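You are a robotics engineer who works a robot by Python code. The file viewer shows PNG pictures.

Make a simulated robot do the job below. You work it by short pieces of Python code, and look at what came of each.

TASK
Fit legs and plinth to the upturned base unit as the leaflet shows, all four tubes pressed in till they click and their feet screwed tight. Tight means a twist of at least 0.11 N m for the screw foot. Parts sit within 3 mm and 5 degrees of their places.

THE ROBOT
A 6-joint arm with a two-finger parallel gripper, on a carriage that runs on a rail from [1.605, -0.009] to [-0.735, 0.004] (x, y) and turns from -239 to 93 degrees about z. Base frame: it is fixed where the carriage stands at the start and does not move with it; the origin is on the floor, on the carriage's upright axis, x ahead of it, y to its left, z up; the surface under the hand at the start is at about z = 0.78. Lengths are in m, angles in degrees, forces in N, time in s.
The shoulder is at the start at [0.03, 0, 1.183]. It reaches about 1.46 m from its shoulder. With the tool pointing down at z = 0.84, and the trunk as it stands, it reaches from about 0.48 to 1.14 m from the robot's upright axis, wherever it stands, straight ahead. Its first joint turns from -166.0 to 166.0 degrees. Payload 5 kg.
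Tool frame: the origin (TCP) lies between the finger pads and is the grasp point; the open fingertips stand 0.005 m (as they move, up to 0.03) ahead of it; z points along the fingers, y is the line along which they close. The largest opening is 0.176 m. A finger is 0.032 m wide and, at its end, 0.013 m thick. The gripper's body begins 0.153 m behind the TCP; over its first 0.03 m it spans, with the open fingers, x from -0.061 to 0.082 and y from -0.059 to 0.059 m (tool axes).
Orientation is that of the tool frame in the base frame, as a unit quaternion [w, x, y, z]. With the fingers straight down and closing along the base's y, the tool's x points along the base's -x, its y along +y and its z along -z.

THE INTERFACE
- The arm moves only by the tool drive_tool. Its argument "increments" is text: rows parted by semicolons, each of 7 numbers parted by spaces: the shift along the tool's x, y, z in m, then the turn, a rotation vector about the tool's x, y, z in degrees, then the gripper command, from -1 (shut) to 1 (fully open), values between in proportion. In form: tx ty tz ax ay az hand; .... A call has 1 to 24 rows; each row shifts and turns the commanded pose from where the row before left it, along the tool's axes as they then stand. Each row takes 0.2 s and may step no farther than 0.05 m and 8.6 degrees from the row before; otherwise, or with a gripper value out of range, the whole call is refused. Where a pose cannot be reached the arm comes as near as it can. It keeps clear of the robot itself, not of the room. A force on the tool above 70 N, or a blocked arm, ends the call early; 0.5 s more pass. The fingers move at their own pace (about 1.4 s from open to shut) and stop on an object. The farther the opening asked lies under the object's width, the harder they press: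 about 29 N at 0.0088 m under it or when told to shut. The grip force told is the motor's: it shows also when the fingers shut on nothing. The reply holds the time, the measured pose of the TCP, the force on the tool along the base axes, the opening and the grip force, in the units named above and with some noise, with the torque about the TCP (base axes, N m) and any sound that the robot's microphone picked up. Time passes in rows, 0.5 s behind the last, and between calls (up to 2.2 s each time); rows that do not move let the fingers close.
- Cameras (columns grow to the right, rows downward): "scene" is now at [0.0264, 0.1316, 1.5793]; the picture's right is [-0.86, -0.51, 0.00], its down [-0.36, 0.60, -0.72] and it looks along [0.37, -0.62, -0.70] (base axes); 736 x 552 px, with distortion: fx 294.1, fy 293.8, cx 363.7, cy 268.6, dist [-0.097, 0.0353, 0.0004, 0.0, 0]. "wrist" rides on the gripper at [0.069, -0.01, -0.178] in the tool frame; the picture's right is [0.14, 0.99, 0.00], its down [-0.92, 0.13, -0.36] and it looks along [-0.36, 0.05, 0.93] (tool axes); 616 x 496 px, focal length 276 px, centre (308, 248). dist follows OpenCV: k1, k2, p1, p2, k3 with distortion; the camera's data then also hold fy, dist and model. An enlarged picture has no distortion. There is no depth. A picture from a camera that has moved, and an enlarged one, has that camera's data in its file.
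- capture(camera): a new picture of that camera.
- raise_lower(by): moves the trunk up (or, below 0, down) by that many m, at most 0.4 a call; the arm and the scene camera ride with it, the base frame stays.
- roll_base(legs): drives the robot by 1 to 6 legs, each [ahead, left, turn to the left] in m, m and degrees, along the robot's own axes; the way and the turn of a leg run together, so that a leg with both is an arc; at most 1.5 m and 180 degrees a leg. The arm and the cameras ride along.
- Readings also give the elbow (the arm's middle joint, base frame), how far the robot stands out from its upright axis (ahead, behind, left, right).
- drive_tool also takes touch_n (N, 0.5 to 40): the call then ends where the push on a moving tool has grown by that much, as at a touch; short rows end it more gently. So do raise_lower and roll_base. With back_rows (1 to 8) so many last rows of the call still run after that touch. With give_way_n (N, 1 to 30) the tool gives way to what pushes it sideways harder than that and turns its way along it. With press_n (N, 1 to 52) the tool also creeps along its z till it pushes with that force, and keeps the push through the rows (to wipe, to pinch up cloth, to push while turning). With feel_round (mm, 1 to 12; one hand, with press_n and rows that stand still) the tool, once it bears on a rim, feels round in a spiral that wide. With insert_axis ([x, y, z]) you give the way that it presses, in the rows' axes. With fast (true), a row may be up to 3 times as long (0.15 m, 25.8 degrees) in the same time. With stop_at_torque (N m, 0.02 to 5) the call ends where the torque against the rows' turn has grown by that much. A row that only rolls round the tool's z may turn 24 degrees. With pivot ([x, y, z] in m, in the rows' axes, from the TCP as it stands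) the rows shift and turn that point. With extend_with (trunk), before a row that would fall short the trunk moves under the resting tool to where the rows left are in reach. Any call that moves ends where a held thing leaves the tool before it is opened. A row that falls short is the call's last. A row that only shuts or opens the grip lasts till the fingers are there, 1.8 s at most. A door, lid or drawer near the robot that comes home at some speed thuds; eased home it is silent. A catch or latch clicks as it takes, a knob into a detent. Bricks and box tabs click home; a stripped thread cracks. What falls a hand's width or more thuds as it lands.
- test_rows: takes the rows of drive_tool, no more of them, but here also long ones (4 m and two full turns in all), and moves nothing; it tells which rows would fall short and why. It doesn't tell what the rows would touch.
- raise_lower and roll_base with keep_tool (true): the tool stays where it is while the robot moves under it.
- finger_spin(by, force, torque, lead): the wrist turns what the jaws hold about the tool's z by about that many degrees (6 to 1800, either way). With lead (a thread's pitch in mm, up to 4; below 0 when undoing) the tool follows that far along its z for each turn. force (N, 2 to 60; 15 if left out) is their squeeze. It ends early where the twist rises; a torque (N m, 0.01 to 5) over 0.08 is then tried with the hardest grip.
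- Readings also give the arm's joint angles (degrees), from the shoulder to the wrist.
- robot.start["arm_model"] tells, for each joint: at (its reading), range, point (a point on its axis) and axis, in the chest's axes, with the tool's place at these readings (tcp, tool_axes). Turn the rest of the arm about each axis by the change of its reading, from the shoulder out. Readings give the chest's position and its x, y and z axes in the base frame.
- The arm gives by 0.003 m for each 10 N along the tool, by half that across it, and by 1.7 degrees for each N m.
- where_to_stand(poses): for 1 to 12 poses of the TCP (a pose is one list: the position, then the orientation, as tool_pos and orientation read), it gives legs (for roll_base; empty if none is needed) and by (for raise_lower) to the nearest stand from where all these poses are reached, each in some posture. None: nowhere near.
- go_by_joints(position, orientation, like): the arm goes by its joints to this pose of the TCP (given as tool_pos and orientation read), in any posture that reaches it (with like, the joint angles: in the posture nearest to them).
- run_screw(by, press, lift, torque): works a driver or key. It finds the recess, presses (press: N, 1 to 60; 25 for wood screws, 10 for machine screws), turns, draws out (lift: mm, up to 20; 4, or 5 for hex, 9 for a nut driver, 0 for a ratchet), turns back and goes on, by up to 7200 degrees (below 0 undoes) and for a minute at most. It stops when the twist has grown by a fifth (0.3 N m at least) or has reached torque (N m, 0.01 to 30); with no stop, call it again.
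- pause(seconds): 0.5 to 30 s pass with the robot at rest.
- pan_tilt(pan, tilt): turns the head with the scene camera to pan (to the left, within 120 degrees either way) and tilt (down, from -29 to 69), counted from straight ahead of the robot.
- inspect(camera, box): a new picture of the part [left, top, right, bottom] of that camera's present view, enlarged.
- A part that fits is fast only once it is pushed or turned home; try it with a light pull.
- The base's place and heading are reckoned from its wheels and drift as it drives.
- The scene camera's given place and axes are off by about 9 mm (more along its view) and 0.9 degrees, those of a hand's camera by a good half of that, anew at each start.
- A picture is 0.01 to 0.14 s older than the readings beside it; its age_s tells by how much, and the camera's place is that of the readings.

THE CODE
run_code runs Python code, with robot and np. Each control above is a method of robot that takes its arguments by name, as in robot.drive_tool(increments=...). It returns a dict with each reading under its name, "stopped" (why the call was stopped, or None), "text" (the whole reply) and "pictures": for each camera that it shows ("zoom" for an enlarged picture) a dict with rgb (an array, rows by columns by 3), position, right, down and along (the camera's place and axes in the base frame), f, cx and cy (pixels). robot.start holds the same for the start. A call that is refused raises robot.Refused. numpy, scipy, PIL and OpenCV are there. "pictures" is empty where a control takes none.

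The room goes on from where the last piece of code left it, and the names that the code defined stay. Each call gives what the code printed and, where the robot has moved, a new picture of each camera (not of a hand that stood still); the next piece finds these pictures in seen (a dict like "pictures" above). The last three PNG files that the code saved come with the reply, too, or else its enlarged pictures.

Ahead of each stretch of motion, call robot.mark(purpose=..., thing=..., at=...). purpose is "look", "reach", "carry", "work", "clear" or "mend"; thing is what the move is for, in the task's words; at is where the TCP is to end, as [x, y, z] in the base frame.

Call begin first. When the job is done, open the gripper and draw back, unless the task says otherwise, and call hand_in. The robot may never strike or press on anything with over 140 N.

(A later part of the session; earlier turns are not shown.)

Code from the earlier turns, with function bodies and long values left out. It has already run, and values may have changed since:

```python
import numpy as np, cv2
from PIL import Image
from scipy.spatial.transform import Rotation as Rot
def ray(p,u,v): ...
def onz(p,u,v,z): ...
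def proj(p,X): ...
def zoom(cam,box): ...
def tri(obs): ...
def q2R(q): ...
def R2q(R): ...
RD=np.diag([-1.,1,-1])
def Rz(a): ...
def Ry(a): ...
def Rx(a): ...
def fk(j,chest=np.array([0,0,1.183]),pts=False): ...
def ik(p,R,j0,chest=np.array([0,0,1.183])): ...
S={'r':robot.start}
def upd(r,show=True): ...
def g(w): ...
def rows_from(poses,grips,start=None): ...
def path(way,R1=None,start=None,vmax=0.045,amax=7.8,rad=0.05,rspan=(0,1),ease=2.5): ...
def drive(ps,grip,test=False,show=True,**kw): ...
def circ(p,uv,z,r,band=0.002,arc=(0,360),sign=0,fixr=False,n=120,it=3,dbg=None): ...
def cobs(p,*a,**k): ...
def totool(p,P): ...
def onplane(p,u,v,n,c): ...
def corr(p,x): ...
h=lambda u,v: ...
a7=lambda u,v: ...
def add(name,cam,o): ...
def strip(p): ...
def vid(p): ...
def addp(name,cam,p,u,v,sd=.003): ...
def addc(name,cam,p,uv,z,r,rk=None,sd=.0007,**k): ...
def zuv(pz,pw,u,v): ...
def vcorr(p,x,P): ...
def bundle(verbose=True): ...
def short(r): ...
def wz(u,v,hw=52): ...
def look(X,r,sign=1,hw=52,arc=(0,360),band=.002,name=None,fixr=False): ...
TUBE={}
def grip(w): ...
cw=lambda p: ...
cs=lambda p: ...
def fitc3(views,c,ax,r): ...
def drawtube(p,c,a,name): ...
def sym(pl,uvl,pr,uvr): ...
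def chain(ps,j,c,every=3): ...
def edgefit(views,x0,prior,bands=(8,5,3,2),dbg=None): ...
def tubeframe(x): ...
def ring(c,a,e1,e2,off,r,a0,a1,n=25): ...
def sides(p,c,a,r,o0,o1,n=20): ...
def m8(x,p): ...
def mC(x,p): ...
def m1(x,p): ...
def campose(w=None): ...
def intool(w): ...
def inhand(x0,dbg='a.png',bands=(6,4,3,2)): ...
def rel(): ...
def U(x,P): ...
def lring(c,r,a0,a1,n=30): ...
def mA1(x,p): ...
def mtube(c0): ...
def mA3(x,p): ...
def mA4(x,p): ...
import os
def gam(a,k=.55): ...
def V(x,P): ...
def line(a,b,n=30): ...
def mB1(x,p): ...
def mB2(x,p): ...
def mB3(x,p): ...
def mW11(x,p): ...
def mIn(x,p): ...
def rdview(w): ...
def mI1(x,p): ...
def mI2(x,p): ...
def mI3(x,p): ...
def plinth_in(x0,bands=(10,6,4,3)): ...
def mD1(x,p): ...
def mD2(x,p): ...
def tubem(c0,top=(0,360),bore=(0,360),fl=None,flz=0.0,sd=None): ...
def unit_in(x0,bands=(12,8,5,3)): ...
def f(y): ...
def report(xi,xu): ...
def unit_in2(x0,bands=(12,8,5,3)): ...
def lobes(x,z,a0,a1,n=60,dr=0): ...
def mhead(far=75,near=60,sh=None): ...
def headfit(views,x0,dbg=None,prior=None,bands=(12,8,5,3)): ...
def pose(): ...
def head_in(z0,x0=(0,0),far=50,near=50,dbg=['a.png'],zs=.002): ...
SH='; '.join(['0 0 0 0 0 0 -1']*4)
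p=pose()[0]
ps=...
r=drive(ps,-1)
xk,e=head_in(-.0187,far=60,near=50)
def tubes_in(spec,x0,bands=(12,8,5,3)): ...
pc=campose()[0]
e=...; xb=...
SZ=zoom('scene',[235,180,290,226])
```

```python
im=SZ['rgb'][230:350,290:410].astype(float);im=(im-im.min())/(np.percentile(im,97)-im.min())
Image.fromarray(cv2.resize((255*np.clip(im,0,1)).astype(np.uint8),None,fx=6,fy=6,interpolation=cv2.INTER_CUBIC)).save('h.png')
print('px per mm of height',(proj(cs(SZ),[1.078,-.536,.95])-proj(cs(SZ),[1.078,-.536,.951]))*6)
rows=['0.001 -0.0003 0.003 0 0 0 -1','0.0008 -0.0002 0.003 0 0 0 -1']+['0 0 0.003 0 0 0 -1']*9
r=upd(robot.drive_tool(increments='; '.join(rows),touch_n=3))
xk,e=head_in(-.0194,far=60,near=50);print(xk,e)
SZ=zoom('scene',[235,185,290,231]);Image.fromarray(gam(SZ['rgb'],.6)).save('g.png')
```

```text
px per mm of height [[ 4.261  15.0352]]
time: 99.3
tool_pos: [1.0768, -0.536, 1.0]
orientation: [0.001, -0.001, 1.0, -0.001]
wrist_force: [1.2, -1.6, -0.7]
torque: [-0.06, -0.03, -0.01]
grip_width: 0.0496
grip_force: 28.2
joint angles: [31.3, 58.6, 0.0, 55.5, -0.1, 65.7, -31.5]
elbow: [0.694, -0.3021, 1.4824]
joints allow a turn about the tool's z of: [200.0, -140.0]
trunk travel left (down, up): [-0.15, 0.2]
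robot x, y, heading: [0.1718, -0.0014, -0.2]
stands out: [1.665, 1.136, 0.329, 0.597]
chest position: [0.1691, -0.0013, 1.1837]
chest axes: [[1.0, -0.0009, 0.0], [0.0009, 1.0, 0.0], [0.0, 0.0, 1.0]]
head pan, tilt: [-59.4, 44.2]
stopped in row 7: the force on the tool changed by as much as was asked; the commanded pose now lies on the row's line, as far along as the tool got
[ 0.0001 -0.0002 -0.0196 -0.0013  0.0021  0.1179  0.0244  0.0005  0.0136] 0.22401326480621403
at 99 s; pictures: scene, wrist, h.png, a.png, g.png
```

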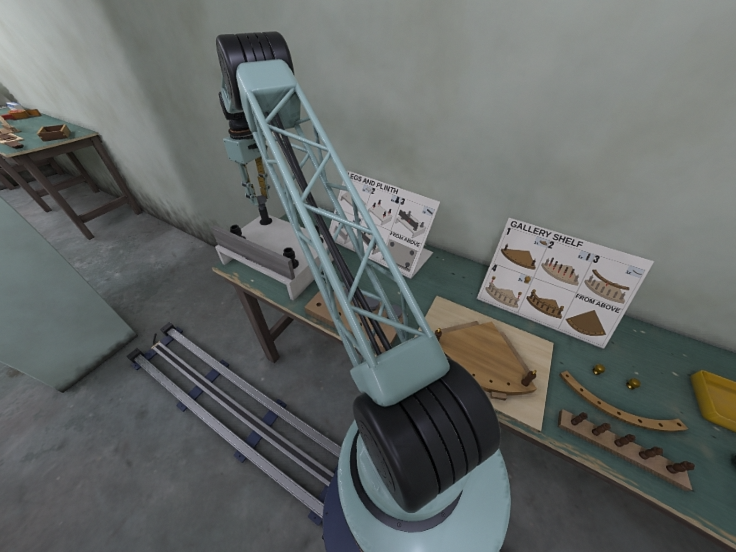

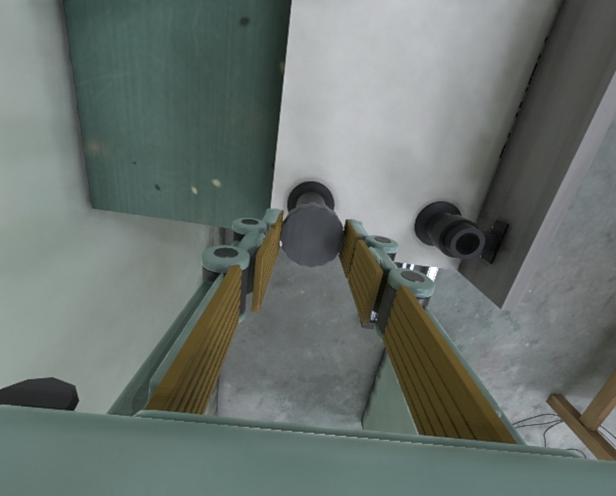

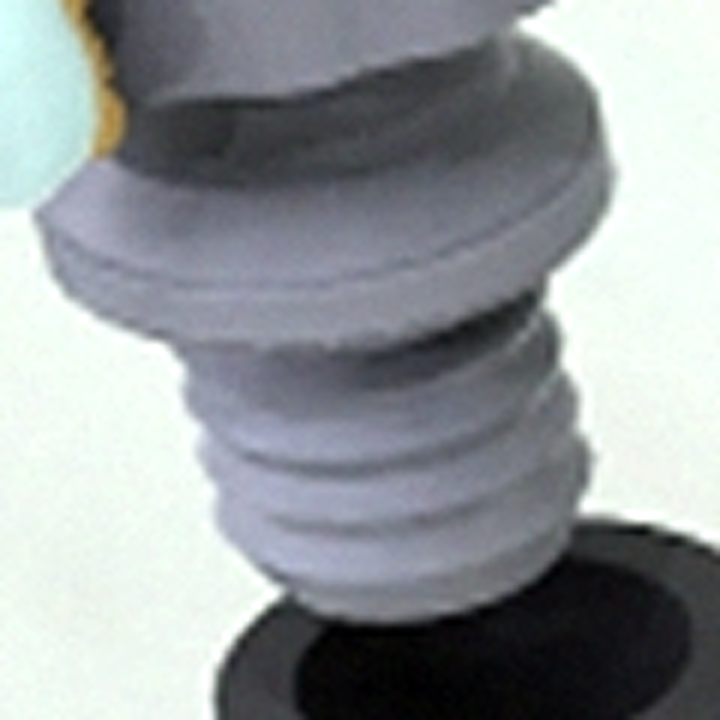

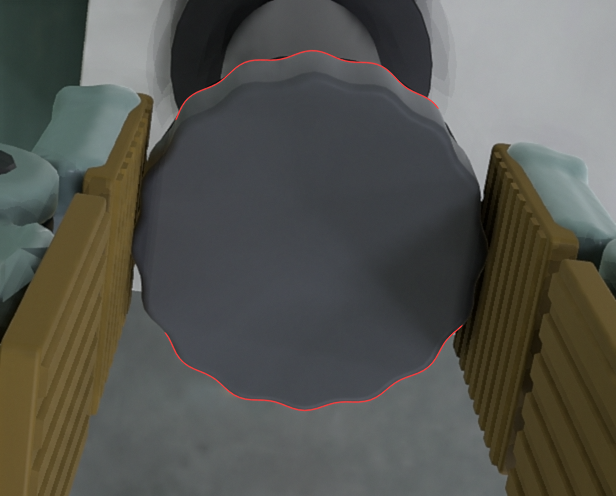

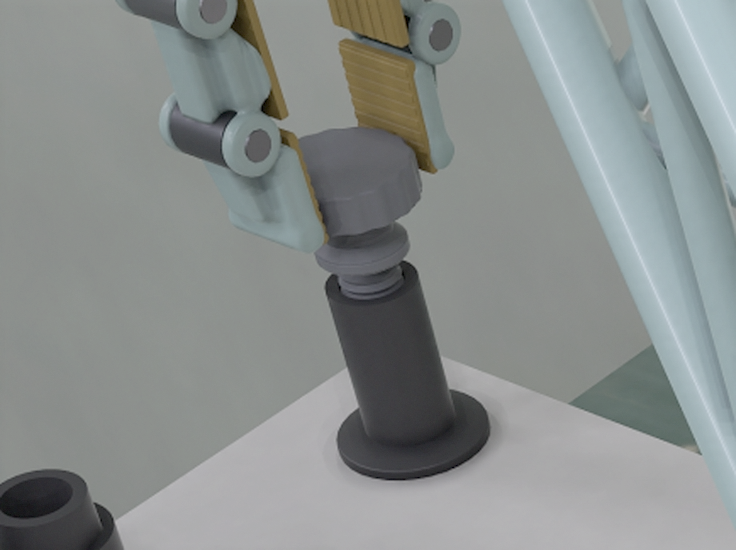

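```python
robot.mark(purpose='work',thing='first foot',at=[1.077,-0.536,0.986])
r=upd(robot.finger_spin(by=360,force=15,torque=0.17,lead=4))
SZ=zoom('scene',[235,185,290,231]);Image.fromarray(gam(SZ['rgb'],.6)).save('g.png')
xk,e=head_in(-.0194,far=60,near=50);print(xk,e)
```

```text
time: 116.9
tool_pos: [1.0765, -0.5348, 0.9954]
orientation: [0.001, 1.0, 0.001, -0.002]
wrist_force: [0.4, 0.6, -0.5]
mean force: [0.03, 0.19, 0.01]
torque: [-0.02, 0.02, -0.03]
grip_width: 0.0733
grip_force: 0.1
joint angles: [31.3, 59.0, 0.0, 55.0, -0.1, 66.1, 148.5]
elbow: [0.6921, -0.3011, 1.4794]
trunk travel left (down, up): [-0.15, 0.2]
robot x, y, heading: [0.1718, -0.0014, -0.2]
stands out: [1.665, 1.136, 0.329, 0.6]
chest position: [0.169, -0.0012, 1.1837]
chest axes: [[1.0, -0.0009, 0.0], [0.0009, 1.0, 0.0], [0.0, 0.0, 1.0]]
head pan, tilt: [-59.4, 44.2]
fingers rolled: 360.0
strokes: 3
[ 0.0004 -0.0002 -0.0195 -0.0016  0.0021  0.118   0.0244  0.0004  0.0136] 0.1703757462112141
at 117 s; pictures: scene, wrist, g.png, a.png
```

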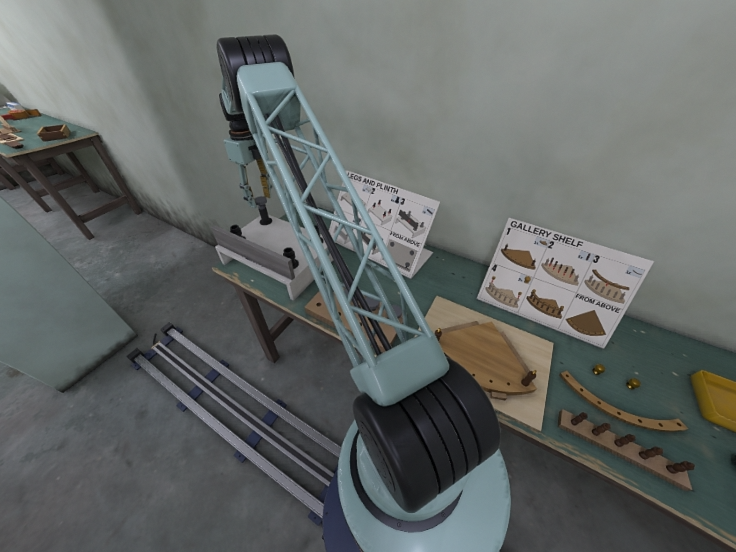

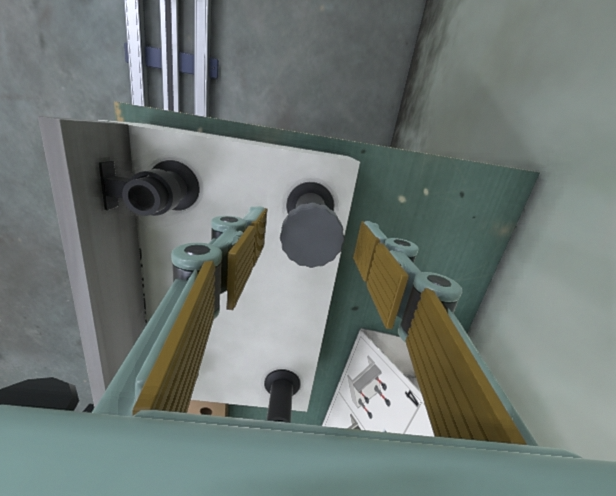

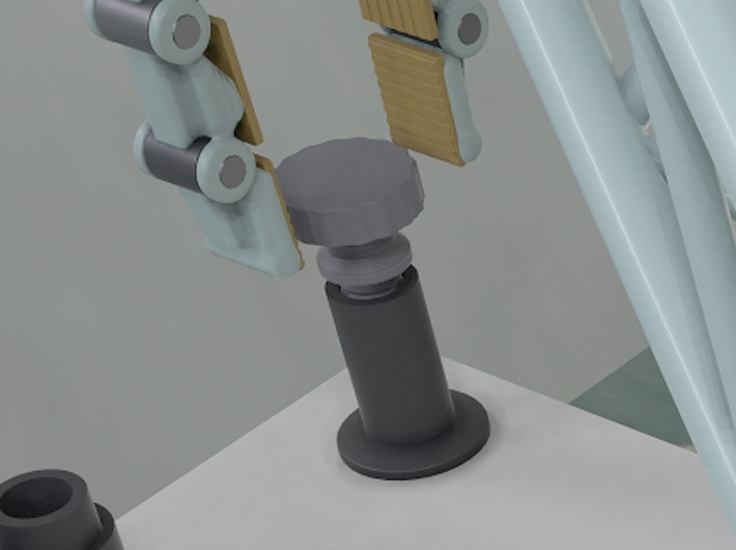

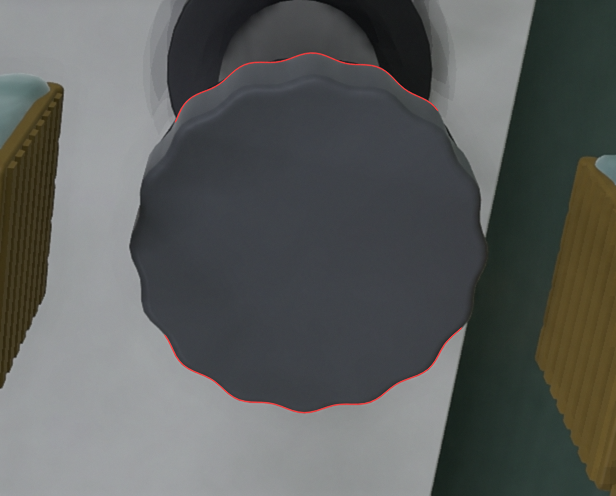

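```python
r=upd(robot.finger_spin(by=1300,force=15,torque=0.17,lead=4))
SZ=zoom('scene',[235,185,290,231]);Image.fromarray(gam(SZ['rgb'],.6)).save('g.png')
xk,e=head_in(-.0194,far=60,near=50);print(xk,e)
```

```text
time: 171.0
tool_pos: [1.0761, -0.5352, 0.9883]
orientation: [0.002, 0.856, 0.517, 0.001]
wrist_force: [-0.2, 0.5, -0.5]
mean force: [-0.03, 0.21, -0.08]
torque: [-0.03, 0.01, -0.07]
grip_width: 0.0727
grip_force: 0.0
joint angles: [31.3, 58.9, 0.0, 56.3, 0.0, 64.5, 86.5]
elbow: [0.696, -0.3025, 1.4798]
trunk travel left (down, up): [-0.15, 0.2]
robot x, y, heading: [0.1718, -0.0014, -0.2]
stands out: [1.665, 1.136, 0.329, 0.597]
chest position: [0.169, -0.0012, 1.1837]
chest axes: [[1.0, -0.0009, 0.0], [0.0009, 1.0, 0.0], [0.0, 0.0, 1.0]]
head pan, tilt: [-59.4, 44.2]
fingers rolled: 673.0
strokes: 6
stopped: the twist at the wrist rose to the torque asked for
[ 0.0005 -0.0002 -0.0203 -0.      0.0073  0.2522  0.0244  0.0004  0.0136] 0.2859875972550896
at 171 s; pictures: scene, wrist, g.png, a.png
```

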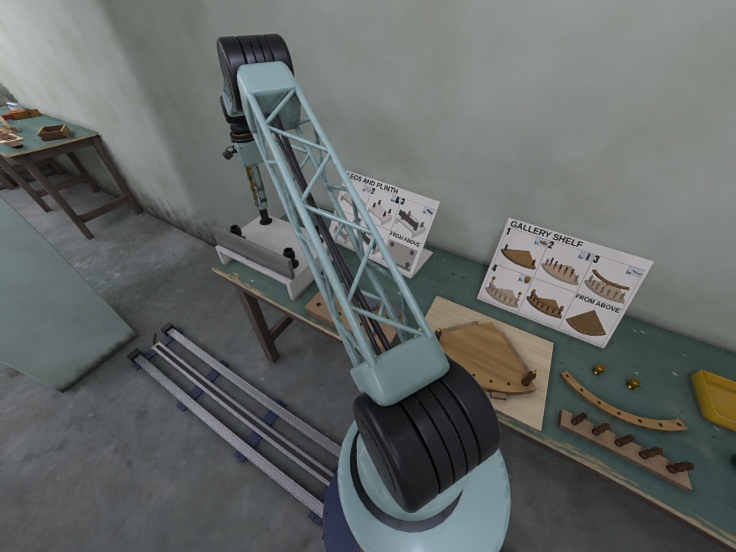

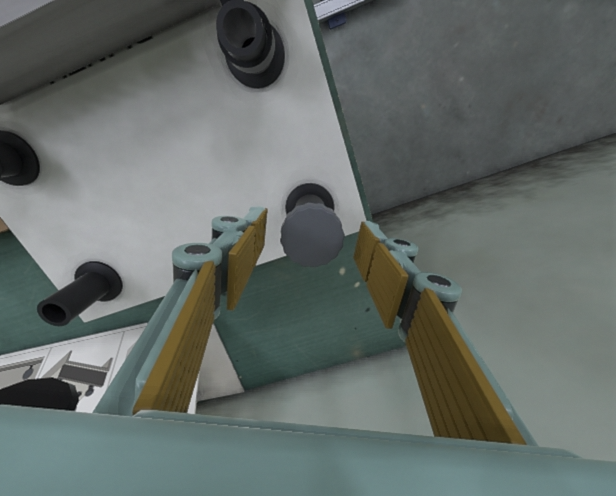

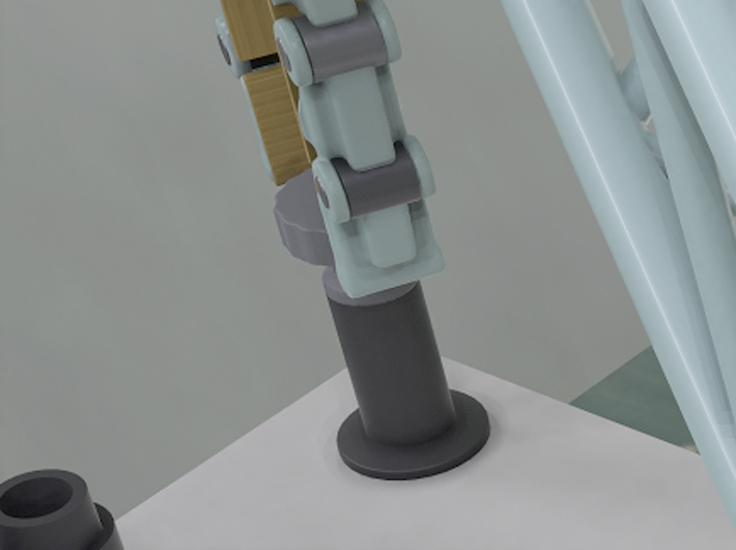

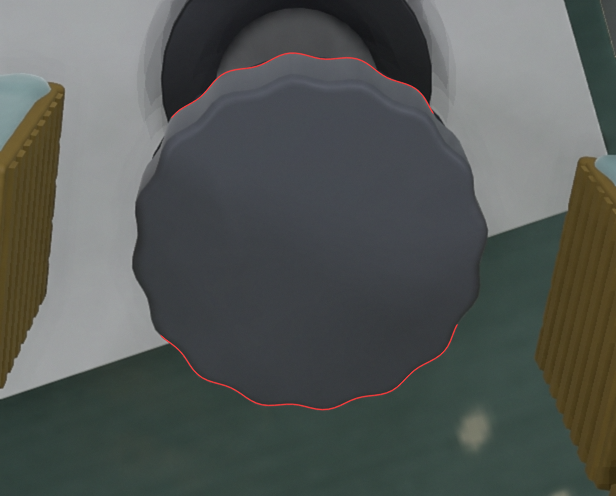

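```python
def head_now(): 
    p,R=campose();return p+R@(RD@xk[:3])
print('head top',head_now())
robot.mark(purpose='reach',thing='second foot',at=[0.5685,-0.4043,0.8595])
S['R']=Rz(-118)@RD;p=pose()[0]
ps=path([[p[0],p[1],1.04],[0.5685,-0.4043,1.02],[0.5685,-0.4043,0.8595]],RD,rad=0.04,vmax=0.046,rspan=(.04,.82),amax=8.3,ease=3);print(len(ps))
drive(ps,g(.066),test=True)
r=drive(ps,[g(.072)]*4+[g(.066)]*(len(ps)-4));S['R']=RD
xk,e=head_in(-.0187,far=80,near=60);print(xk,e)
```

```text
head top [ 1.0755 -0.5356  0.9669]
20
20 every row is in reach
time: 175.5
tool_pos: [0.5707, -0.4045, 0.8581]
orientation: [0.001, 0.002, 1.0, 0.001]
wrist_force: [0.1, -0.2, -0.2]
torque: [0.0, 0.04, 0.02]
grip_width: 0.0662
grip_force: 0.1
joint angles: [47.5, 39.8, 0.0, 133.8, 0.5, 6.4, -47.9]
elbow: [0.5046, -0.3344, 1.6533]
joints allow a turn about the tool's z of: [220.0, -130.0]
trunk travel left (down, up): [-0.15, 0.2]
robot x, y, heading: [0.1718, -0.0014, -0.2]
stands out: [1.666, 1.136, 0.329, 0.47]
chest position: [0.169, -0.0012, 1.1837]
chest axes: [[1.0, -0.0009, 0.0], [0.0009, 1.0, -0.0001], [0.0, 0.0001, 1.0]]
head pan, tilt: [-59.4, 44.2]
[-0.0022  0.0015 -0.0156 -0.0009  0.0007 -0.1965  0.0244  0.0004  0.0136] 0.2960297781949517
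at 175 s; pictures: scene, wrist, a.png
```

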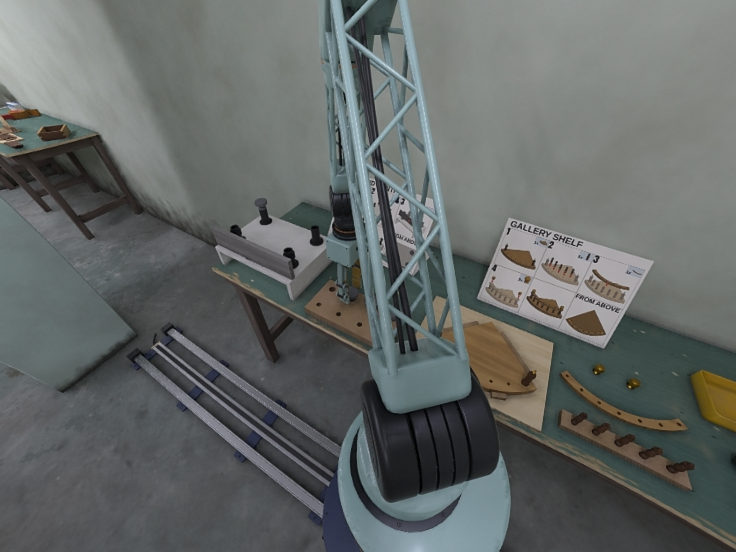

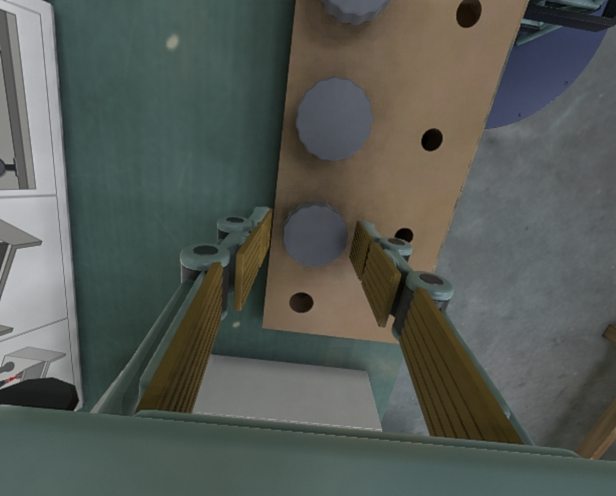

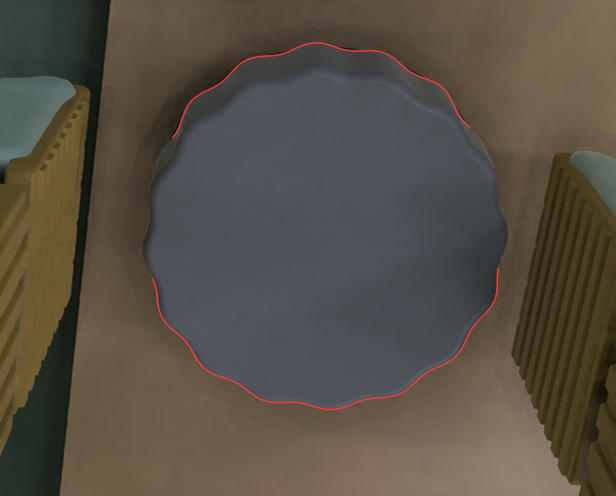

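```python
def centre_grip(xk,k=0.85):
    r=upd(robot.drive_tool(increments='%.4f %.4f %.4f 0 0 0 %.4f; '%(-k*xk[0],k*xk[1],k*(-.0185-xk[2]),g(.06))+SH),False);short(r)
    assert 0.046<r['grip_width']<0.052 and r['grip_force']>20
    x,e=head_in(-.0185,far=60,near=50);print(x,e);return x
xk=centre_grip(xk)
assert abs(xk[0])<.0015
robot.mark(purpose='carry',thing='second foot',at=[1.0775,-0.386,0.999])
p=pose()[0];T=np.array([1.0772,-0.3860])-xk[:2]
ps=path([[p[0],p[1],1.04],[*T,1.04],[*T,1.017]],RD,rad=0.05,vmax=0.038,ease=4.5);print(len(ps))
r=drive(ps,-1)
```

```text
{'time': 177.2, 'tool_pos': [0.5662, -0.4045, 0.8605], 'orientation': [0.003, 0.002, 1.0, -0.004], 'wrist_force': [-0.6, 0.4, 0.3], 'mean force': [-0.1, 0.33, 0.38], 'torque': [0.04, 0.03, 0.0], 'grip_width': 0.0495, 'grip_force': 28.5}
[ 0.0004 -0.0002 -0.0182 -0.0014  0.0032  0.1935  0.0244  0.0004  0.0136] 0.2990280589641737
22
time: 182.0
tool_pos: [1.0759, -0.3839, 1.0171]
orientation: [-0.002, -0.002, 1.0, -0.001]
wrist_force: [-0.7, 0.3, -1.5]
torque: [0.04, 0.0, 0.02]
grip_width: 0.0495
grip_force: 29.3
joint angles: [23.5, 50.9, 0.0, 70.8, -0.2, 58.4, -23.8]
elbow: [0.6848, -0.2153, 1.5579]
joints allow a turn about the tool's z of: [190.0, -140.0]
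trunk travel left (down, up): [-0.15, 0.2]
robot x, y, heading: [0.1718, -0.0014, -0.2]
stands out: [1.666, 1.136, 0.329, 0.444]
chest position: [0.1691, -0.0013, 1.1837]
chest axes: [[1.0, -0.0009, -0.0001], [0.0009, 1.0, 0.0], [0.0001, 0.0, 1.0]]
head pan, tilt: [-59.4, 44.2]
at 182 s; pictures: scene, wrist, a.png
```

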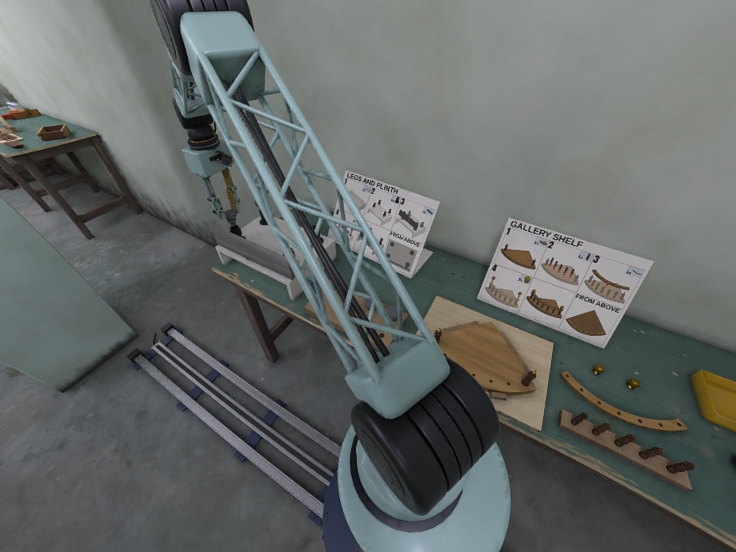

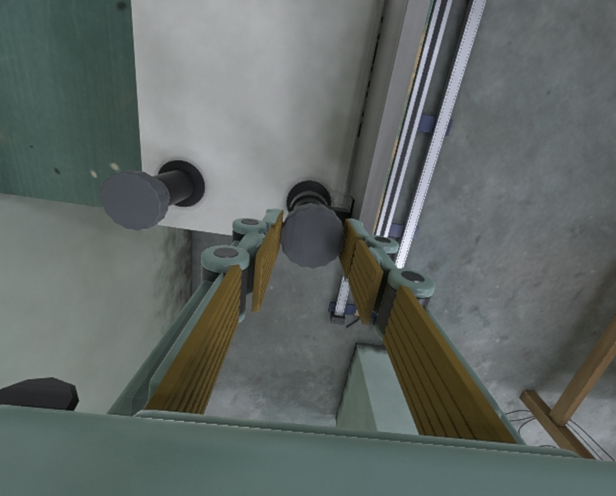

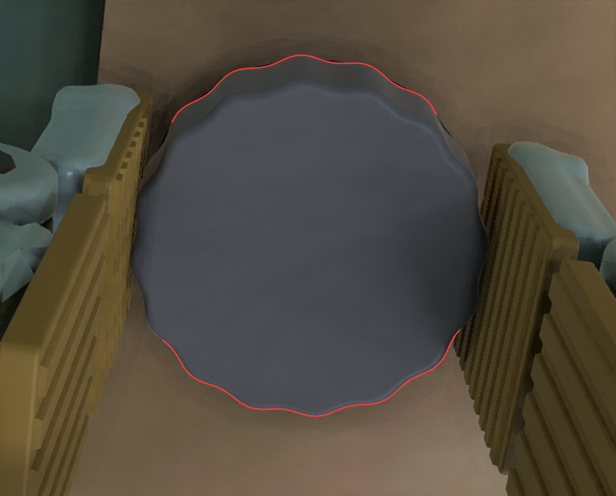

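```python
xk,e=head_in(xk[2],far=60,near=50);print(xk,e)
pc=campose()[0];print(pc)
def tubem2(c0,fl,ringarc=None,sd=None):
    return tubem(c0,top=None,bore=None,fl=fl,sd=sd)
xb,e=tubes_in([([0,0,0],dict(top=None,bore=None,fl=(110,260))),([0,-.15,0],dict(top=None,bore=None,fl=(60,200),sd=(.012,.035)))],np.r_[np.array([1.0772,-.386])-pc[:2],.867-pc[2],0,0,-.003,.066,.0159,.0114])
print(xb,e,'top',V(xb,[0,0,.066]))
SZ=zoom('scene',[205,195,260,241]);Image.fromarray(gam(SZ['rgb'],.6)).save('h.png')
```

```text
[ 0.0004 -0.0002 -0.0183 -0.0012  0.0022 -0.0051  0.0244 -0.0004  0.0136] 0.2750462510485443
[ 1.0767 -0.3832  1.017 ]
[ 0.0017 -0.0017 -0.1495  0.0001 -0.0002 -0.0086  0.066   0.0161  0.0114] 0.17758972836966505 top [[ 0.0017 -0.0017 -0.0835]]
at 182 s; pictures: a.png, f.png, h.png
```

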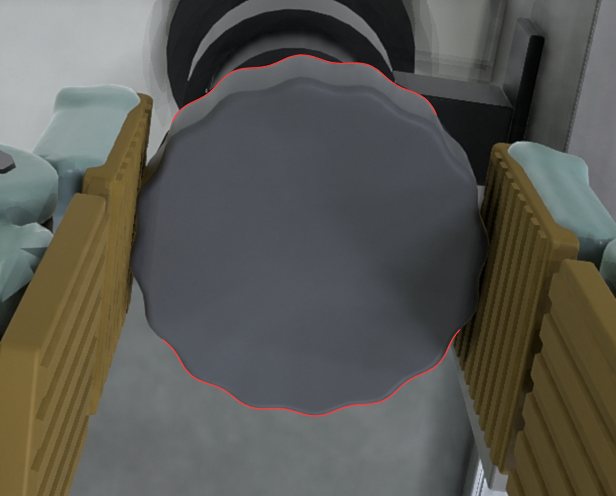

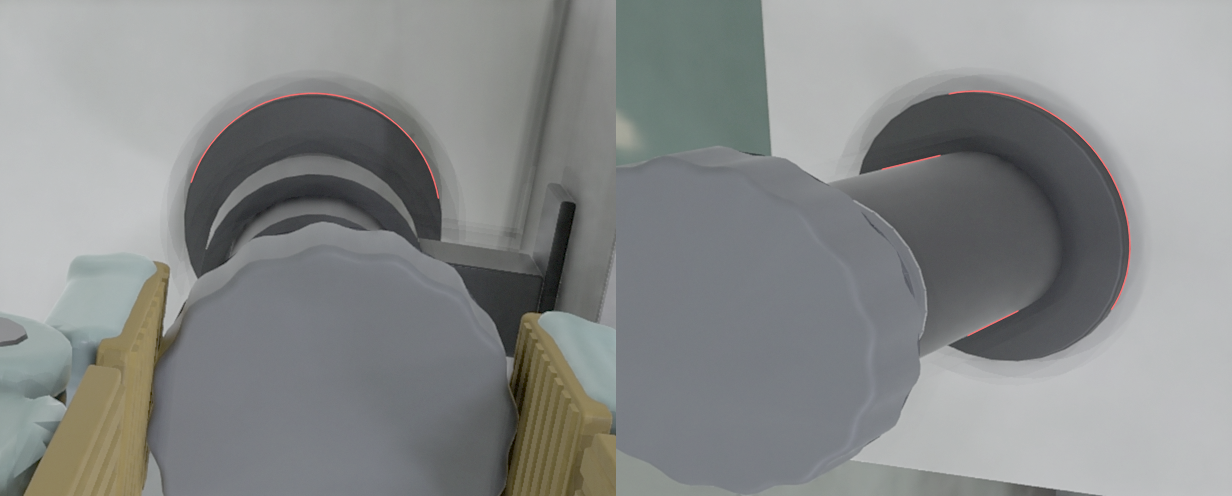

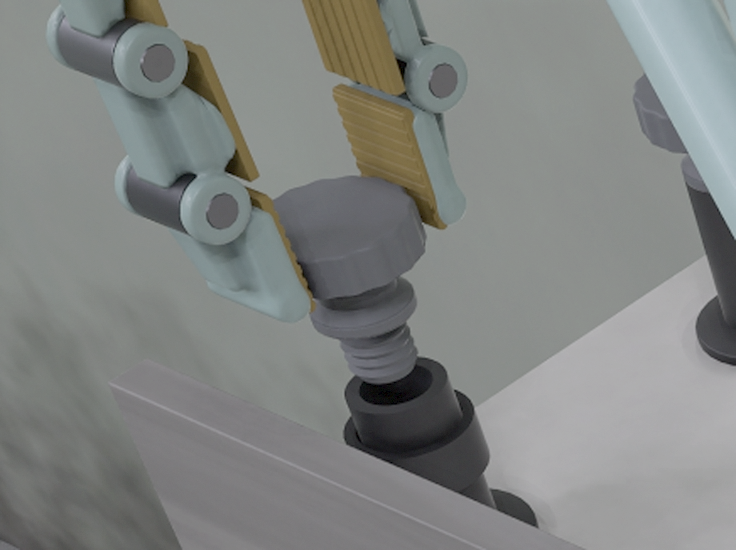

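```python
def set_in(d,k=0.85):
    rows=['%.4f %.4f 0.003 0 0 0 -1'%(-k*d[0]/2,k*d[1]/2)]*2+['0 0 0.003 0 0 0 -1']*7
    r=upd(robot.drive_tool(increments='; '.join(rows),touch_n=3),False);short(r);return r
z0=S['r']['tool_pos'][2]
r=set_in(V(xb,[0,0,.066])[0][:2]-xk[:2]);print('sank',z0-r['tool_pos'][2])
xk,e=head_in(xk[2],far=60,near=50);print(xk,e)
SZ=zoom('scene',[205,200,260,246]);Image.fromarray(gam(SZ['rgb'],.6)).save('h.png')
assert z0-r['tool_pos'][2]>0.0145
robot.mark(purpose='work',thing='second foot',at=[1.078,-0.385,0.986])
r=upd(robot.finger_spin(by=1250,force=15,torque=0.17,lead=4))
xk,e=head_in(xk[2],far=60,near=50);print(xk,e,head_now())
SZ=zoom('scene',[205,200,260,246]);Image.fromarray(gam(SZ['rgb'],.6)).save('g.png')
```

```text
{'time': 184.1, 'tool_pos': [1.077, -0.3855, 0.9984], 'orientation': [-0.002, -0.002, 1.0, -0.002], 'wrist_force': [-0.4, 0.1, 0.7], 'torque': [-0.07, -0.03, 0.05], 'grip_width': 0.0495, 'grip_force': 28.3, 'stopped': "stopped in row 8: the force on the tool changed by as much as was asked; the commanded pose now lies on the row's line, as far along as the tool got"}
sank 0.01869999999999994
[ 0.0004 -0.0002 -0.0184 -0.0009  0.002   0.1938  0.0244  0.0004  0.0136] 0.16794795199801696
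time: 243.1
tool_pos: [1.0769, -0.3856, 0.986]
orientation: [0.007, 0.996, 0.086, -0.001]
wrist_force: [-0.2, -1.5, 0.9]
mean force: [-0.16, -0.09, 0.06]
torque: [0.0, 0.02, -0.01]
grip_width: 0.0732
grip_force: 0.1
joint angles: [23.3, 52.2, 0.0, 71.9, -0.9, 55.6, 147.3]
elbow: [0.6963, -0.2164, 1.5466]
trunk travel left (down, up): [-0.15, 0.2]
robot x, y, heading: [0.1718, -0.0014, -0.2]
stands out: [1.665, 1.136, 0.329, 0.449]
chest position: [0.169, -0.0012, 1.1837]
chest axes: [[1.0, -0.0009, 0.0], [0.0009, 1.0, 0.0], [0.0, 0.0, 1.0]]
head pan, tilt: [-59.4, 44.2]
fingers rolled: 1070.0
strokes: 7
[-0.0001 -0.0001 -0.0177 -0.0021 -0.0011  0.1982  0.0244  0.0004  0.0136] 0.2816937531677062 [ 1.0775 -0.3848  0.9684]
at 243 s; pictures: scene, wrist, h.png, a.png, g.png
```

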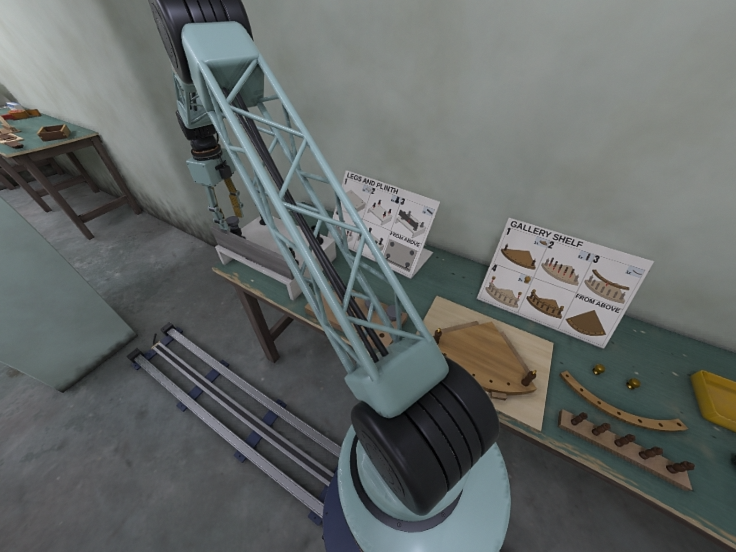

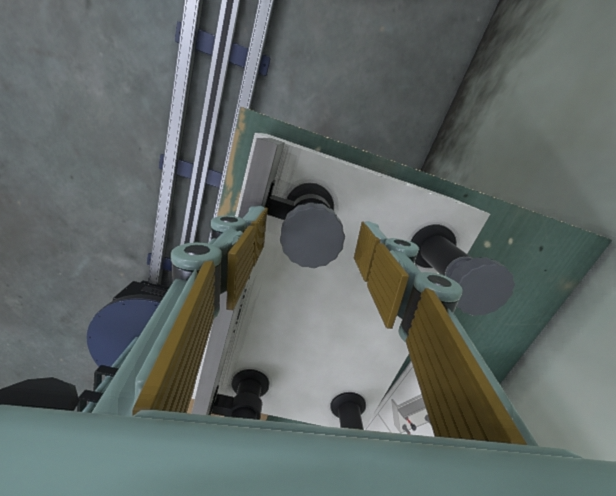

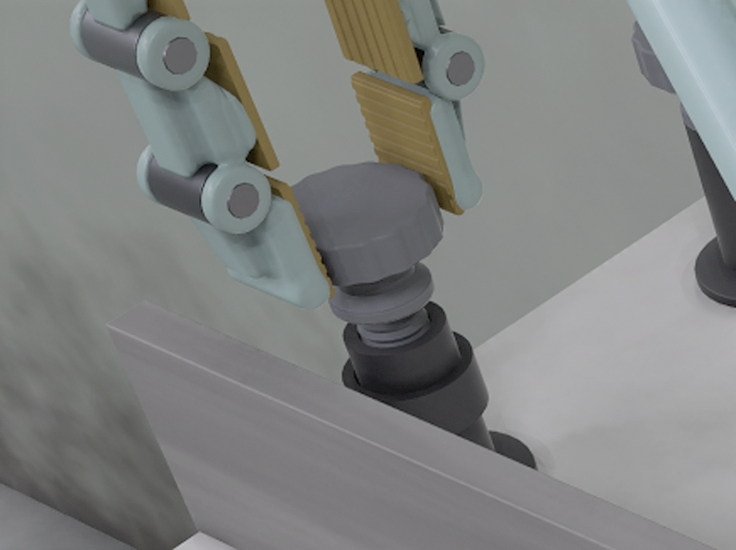

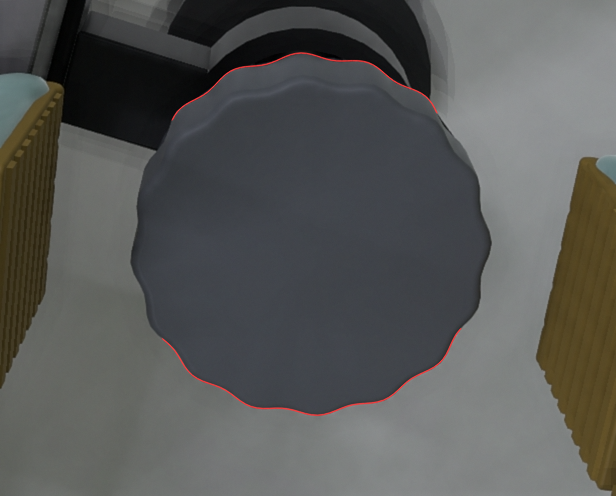

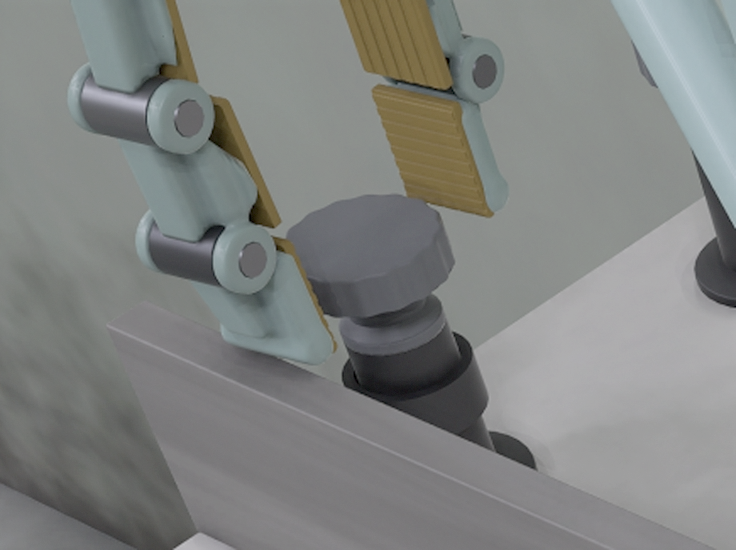

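```python
r=upd(robot.finger_spin(by=180,force=15,torque=0.17,lead=4))
xk,e=head_in(xk[2],far=60,near=50);print(xk,e,head_now())
SZ=zoom('scene',[205,200,260,246]);Image.fromarray(gam(SZ['rgb'],.6)).save('g.png')
```

```text
time: 260.8
tool_pos: [1.077, -0.3857, 0.9856]
orientation: [-0.001, -0.055, 0.998, -0.005]
wrist_force: [-0.3, 0.4, -0.4]
mean force: [-0.18, 0.11, -0.02]
torque: [0.0, 0.0, 0.0]
grip_width: 0.0736
grip_force: 0.1
joint angles: [23.4, 52.3, 0.0, 71.9, -0.7, 55.6, -29.4]
elbow: [0.6983, -0.2173, 1.544]
trunk travel left (down, up): [-0.15, 0.2]
robot x, y, heading: [0.1718, -0.0014, -0.2]
stands out: [1.665, 1.136, 0.329, 0.449]
chest position: [0.169, -0.0012, 1.1837]
chest axes: [[1.0, -0.0009, 0.0], [0.0009, 1.0, 0.0], [0.0, 0.0, 1.0]]
head pan, tilt: [-59.4, 44.2]
fingers rolled: 1.0
strokes: 2
stopped: the twist at the wrist rose to the torque asked for
[ 0.0005 -0.0002 -0.0172  0.001   0.0004 -0.2275  0.0244  0.0005  0.0136] 0.27071964894005146 [ 1.0785 -0.3858  0.9685]
at 261 s; pictures: scene, wrist, a.png, g.png
```

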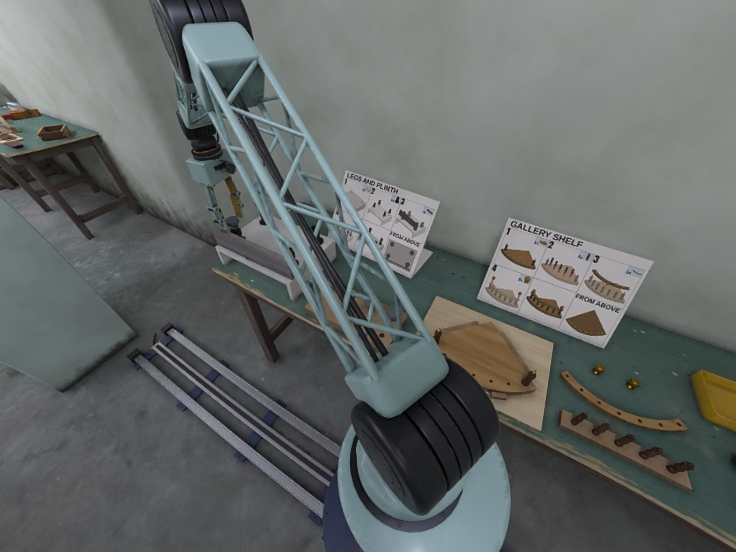

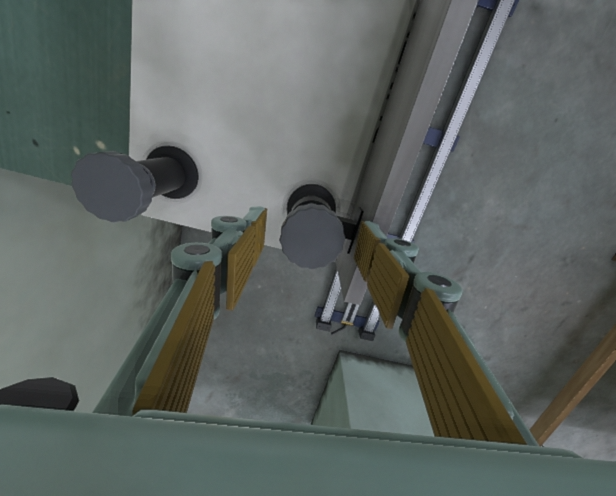

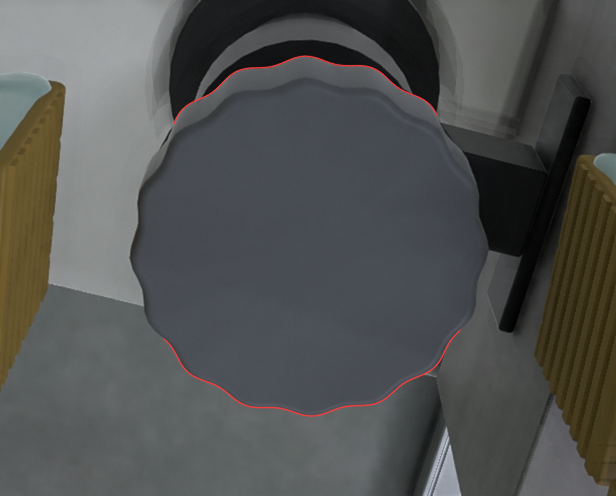

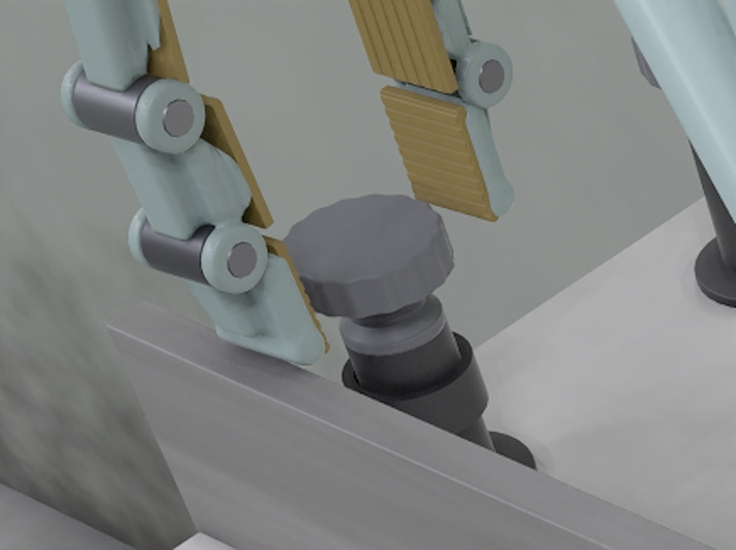

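```python
robot.mark(purpose='reach',thing='third foot',at=[0.4871,-0.4039,0.8595])
S['R']=Rz(6.3)@RD;p=pose()[0]
ps=path([[p[0],p[1],1.035],[0.74,-0.404,1.02],[0.657,-0.404,0.93]],RD,rad=0.04,vmax=0.045,rspan=(.1,.82));print(len(ps))
r=drive(ps,[g(.073)]*4+[g(.066)]*(len(ps)-4),show=False);S['R']=RD;short(r)
r=upd(robot.roll_base(legs=[[-0.17,0,0]]))
xk,e=head_in(.841-campose()[0][2],far=80,near=50);print(xk,e,head_now())
```

```text
13
{'time': 263.8, 'tool_pos': [0.6564, -0.4029, 0.9307], 'orientation': [0.001, 0.0, 1.0, -0.004], 'wrist_force': [-0.1, -0.8, 0.1], 'torque': [0.02, 0.03, -0.01], 'grip_width': 0.0662, 'grip_force': 0.0}
time: 265.4
tool_pos: [0.487, -0.4023, 0.9296]
orientation: [0.001, 0.0, 1.0, -0.003]
wrist_force: [0.0, -0.1, 1.2]
torque: [-0.02, 0.03, 0.0]
grip_width: 0.0662
grip_force: 0.1
joint angles: [41.3, 34.8, 0.0, 125.7, -0.4, 19.3, -40.9]
elbow: [0.3369, -0.2718, 1.6918]
trunk travel left (down, up): [-0.15, 0.2]
robot x, y, heading: [0.0016, 0.0008, -0.3]
stands out: [1.835, 0.966, 0.329, 0.47]
chest position: [0.0008, 0.0005, 1.183]
chest axes: [[1.0, -0.0015, 0.0], [0.0015, 1.0, -0.0001], [0.0, 0.0001, 1.0]]
head pan, tilt: [-59.4, 44.2]
[ 0.0011  0.     -0.0877 -0.0009  0.0015 -0.1994  0.0244  0.0004  0.0136] 0.2742970522159937 [ 0.4884 -0.4034  0.8417]
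at 265 s; pictures: scene, wrist, a.png
```

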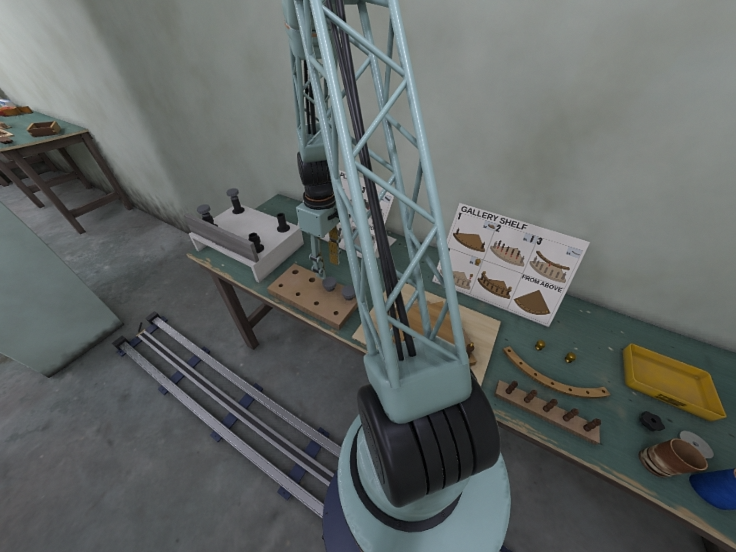

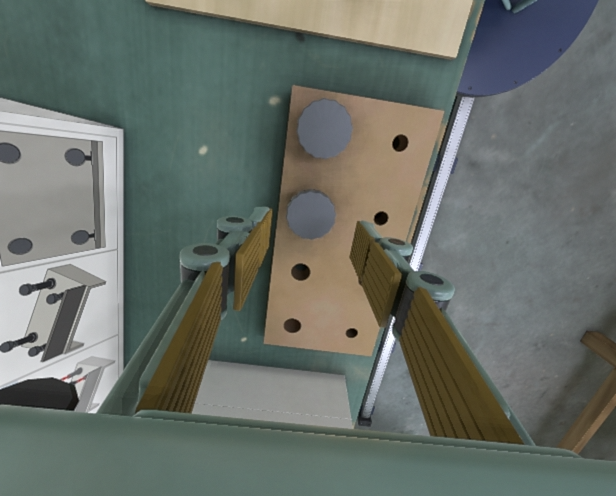

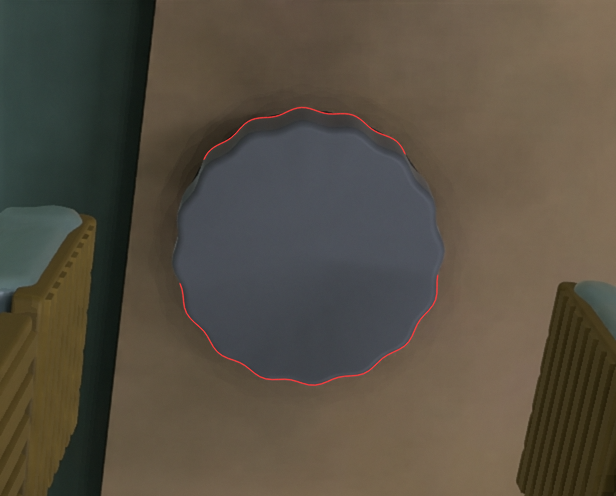

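```python
H=head_now()
r=drive(path([H+[0,0,.0185]],RD,vmax=0.025),g(.066),show=False);short(r)
xk,e=head_in(-.0185,far=80,near=60);print(xk,e)
assert np.linalg.norm(xk[:2])<.005 and e<.5
xk=centre_grip(xk,k=0.7)
assert abs(xk[0])<.0015
robot.mark(purpose='carry',thing='third foot',at=[0.8085,-0.535,0.999])
p=pose()[0];T=np.array([0.8085,-0.5350])-xk[:2]
ps=path([[p[0],p[1],1.04],[*T,1.04],[*T,1.016]],RD,rad=0.05,vmax=0.038,ease=4.5);print(len(ps))
r=drive(ps,-1)
xk,e=head_in(xk[2],far=60,near=50);print(xk,e)
pc=campose()[0];print(pc)
xb,e=tubes_in([([0,0,0],dict(top=None,bore=None,fl=(100,260))),([0,.15,0],dict(fl=(180,300)))],np.r_[np.array([0.8085,-0.535])-pc[:2],.8665-pc[2],0,0,-.003,.066,.0159,.0114])
print(xb,e,'top',V(xb,[0,0,.066]))
```

```text
{'time': 266.9, 'tool_pos': [0.4872, -0.404, 0.8615], 'orientation': [0.0, 0.0, 1.0, -0.002], 'wrist_force': [0.0, -0.5, -0.5], 'torque': [-0.01, -0.03, 0.0], 'grip_width': 0.0662, 'grip_force': 0.0}
[ 0.0012  0.0007 -0.0184 -0.0002  0.0008  0.1921  0.0244  0.0004  0.0136] 0.2285401120886399
{'time': 268.2, 'tool_pos': [0.4872, -0.4036, 0.8597], 'orientation': [0.0, 0.0, 1.0, -0.003], 'wrist_force': [0.3, -1.2, -0.7], 'mean force': [0.04, -0.11, -0.17], 'torque': [0.04, 0.03, -0.03], 'grip_width': 0.0496, 'grip_force': 28.7}
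[ 0.0001 -0.0001 -0.0183 -0.0005  0.0031  0.1891  0.0244  0.0005  0.0136] 0.19071181309153334
18
time: 272.8
tool_pos: [0.8091, -0.5345, 1.0158]
orientation: [-0.001, 0.0, 1.0, 0.0]
wrist_force: [1.0, 0.3, 0.1]
torque: [-0.02, 0.07, 0.0]
grip_width: 0.0496
grip_force: 28.6
joint angles: [34.3, 49.9, 0.0, 72.9, 0.0, 57.3, -34.4]
elbow: [0.4636, -0.2982, 1.5663]
joints allow a turn about the tool's z of: [200.0, -130.0]
trunk travel left (down, up): [-0.15, 0.2]
robot x, y, heading: [-0.0029, 0.0006, -0.0]
stands out: [1.836, 0.965, 0.329, 0.6]
chest position: [0.0007, 0.0001, 1.1843]
chest axes: [[1.0, -0.0015, -0.0001], [0.0015, 1.0, 0.0], [0.0001, 0.0, 1.0]]
head pan, tilt: [-59.4, 44.2]
[ 0.     -0.0002 -0.0182 -0.0002  0.0002  0.1898  0.0244  0.0004  0.0136] 0.16376827702323585
[ 0.8097 -0.5357  1.0158]
[-0.0018 -0.0009 -0.1498 -0.0013 -0.0001 -0.0021  0.0661  0.016   0.0114] 0.18119476857369826 top [[-0.0018 -0.0008 -0.0838]]
at 273 s; pictures: scene, wrist, a.png, f.png
```

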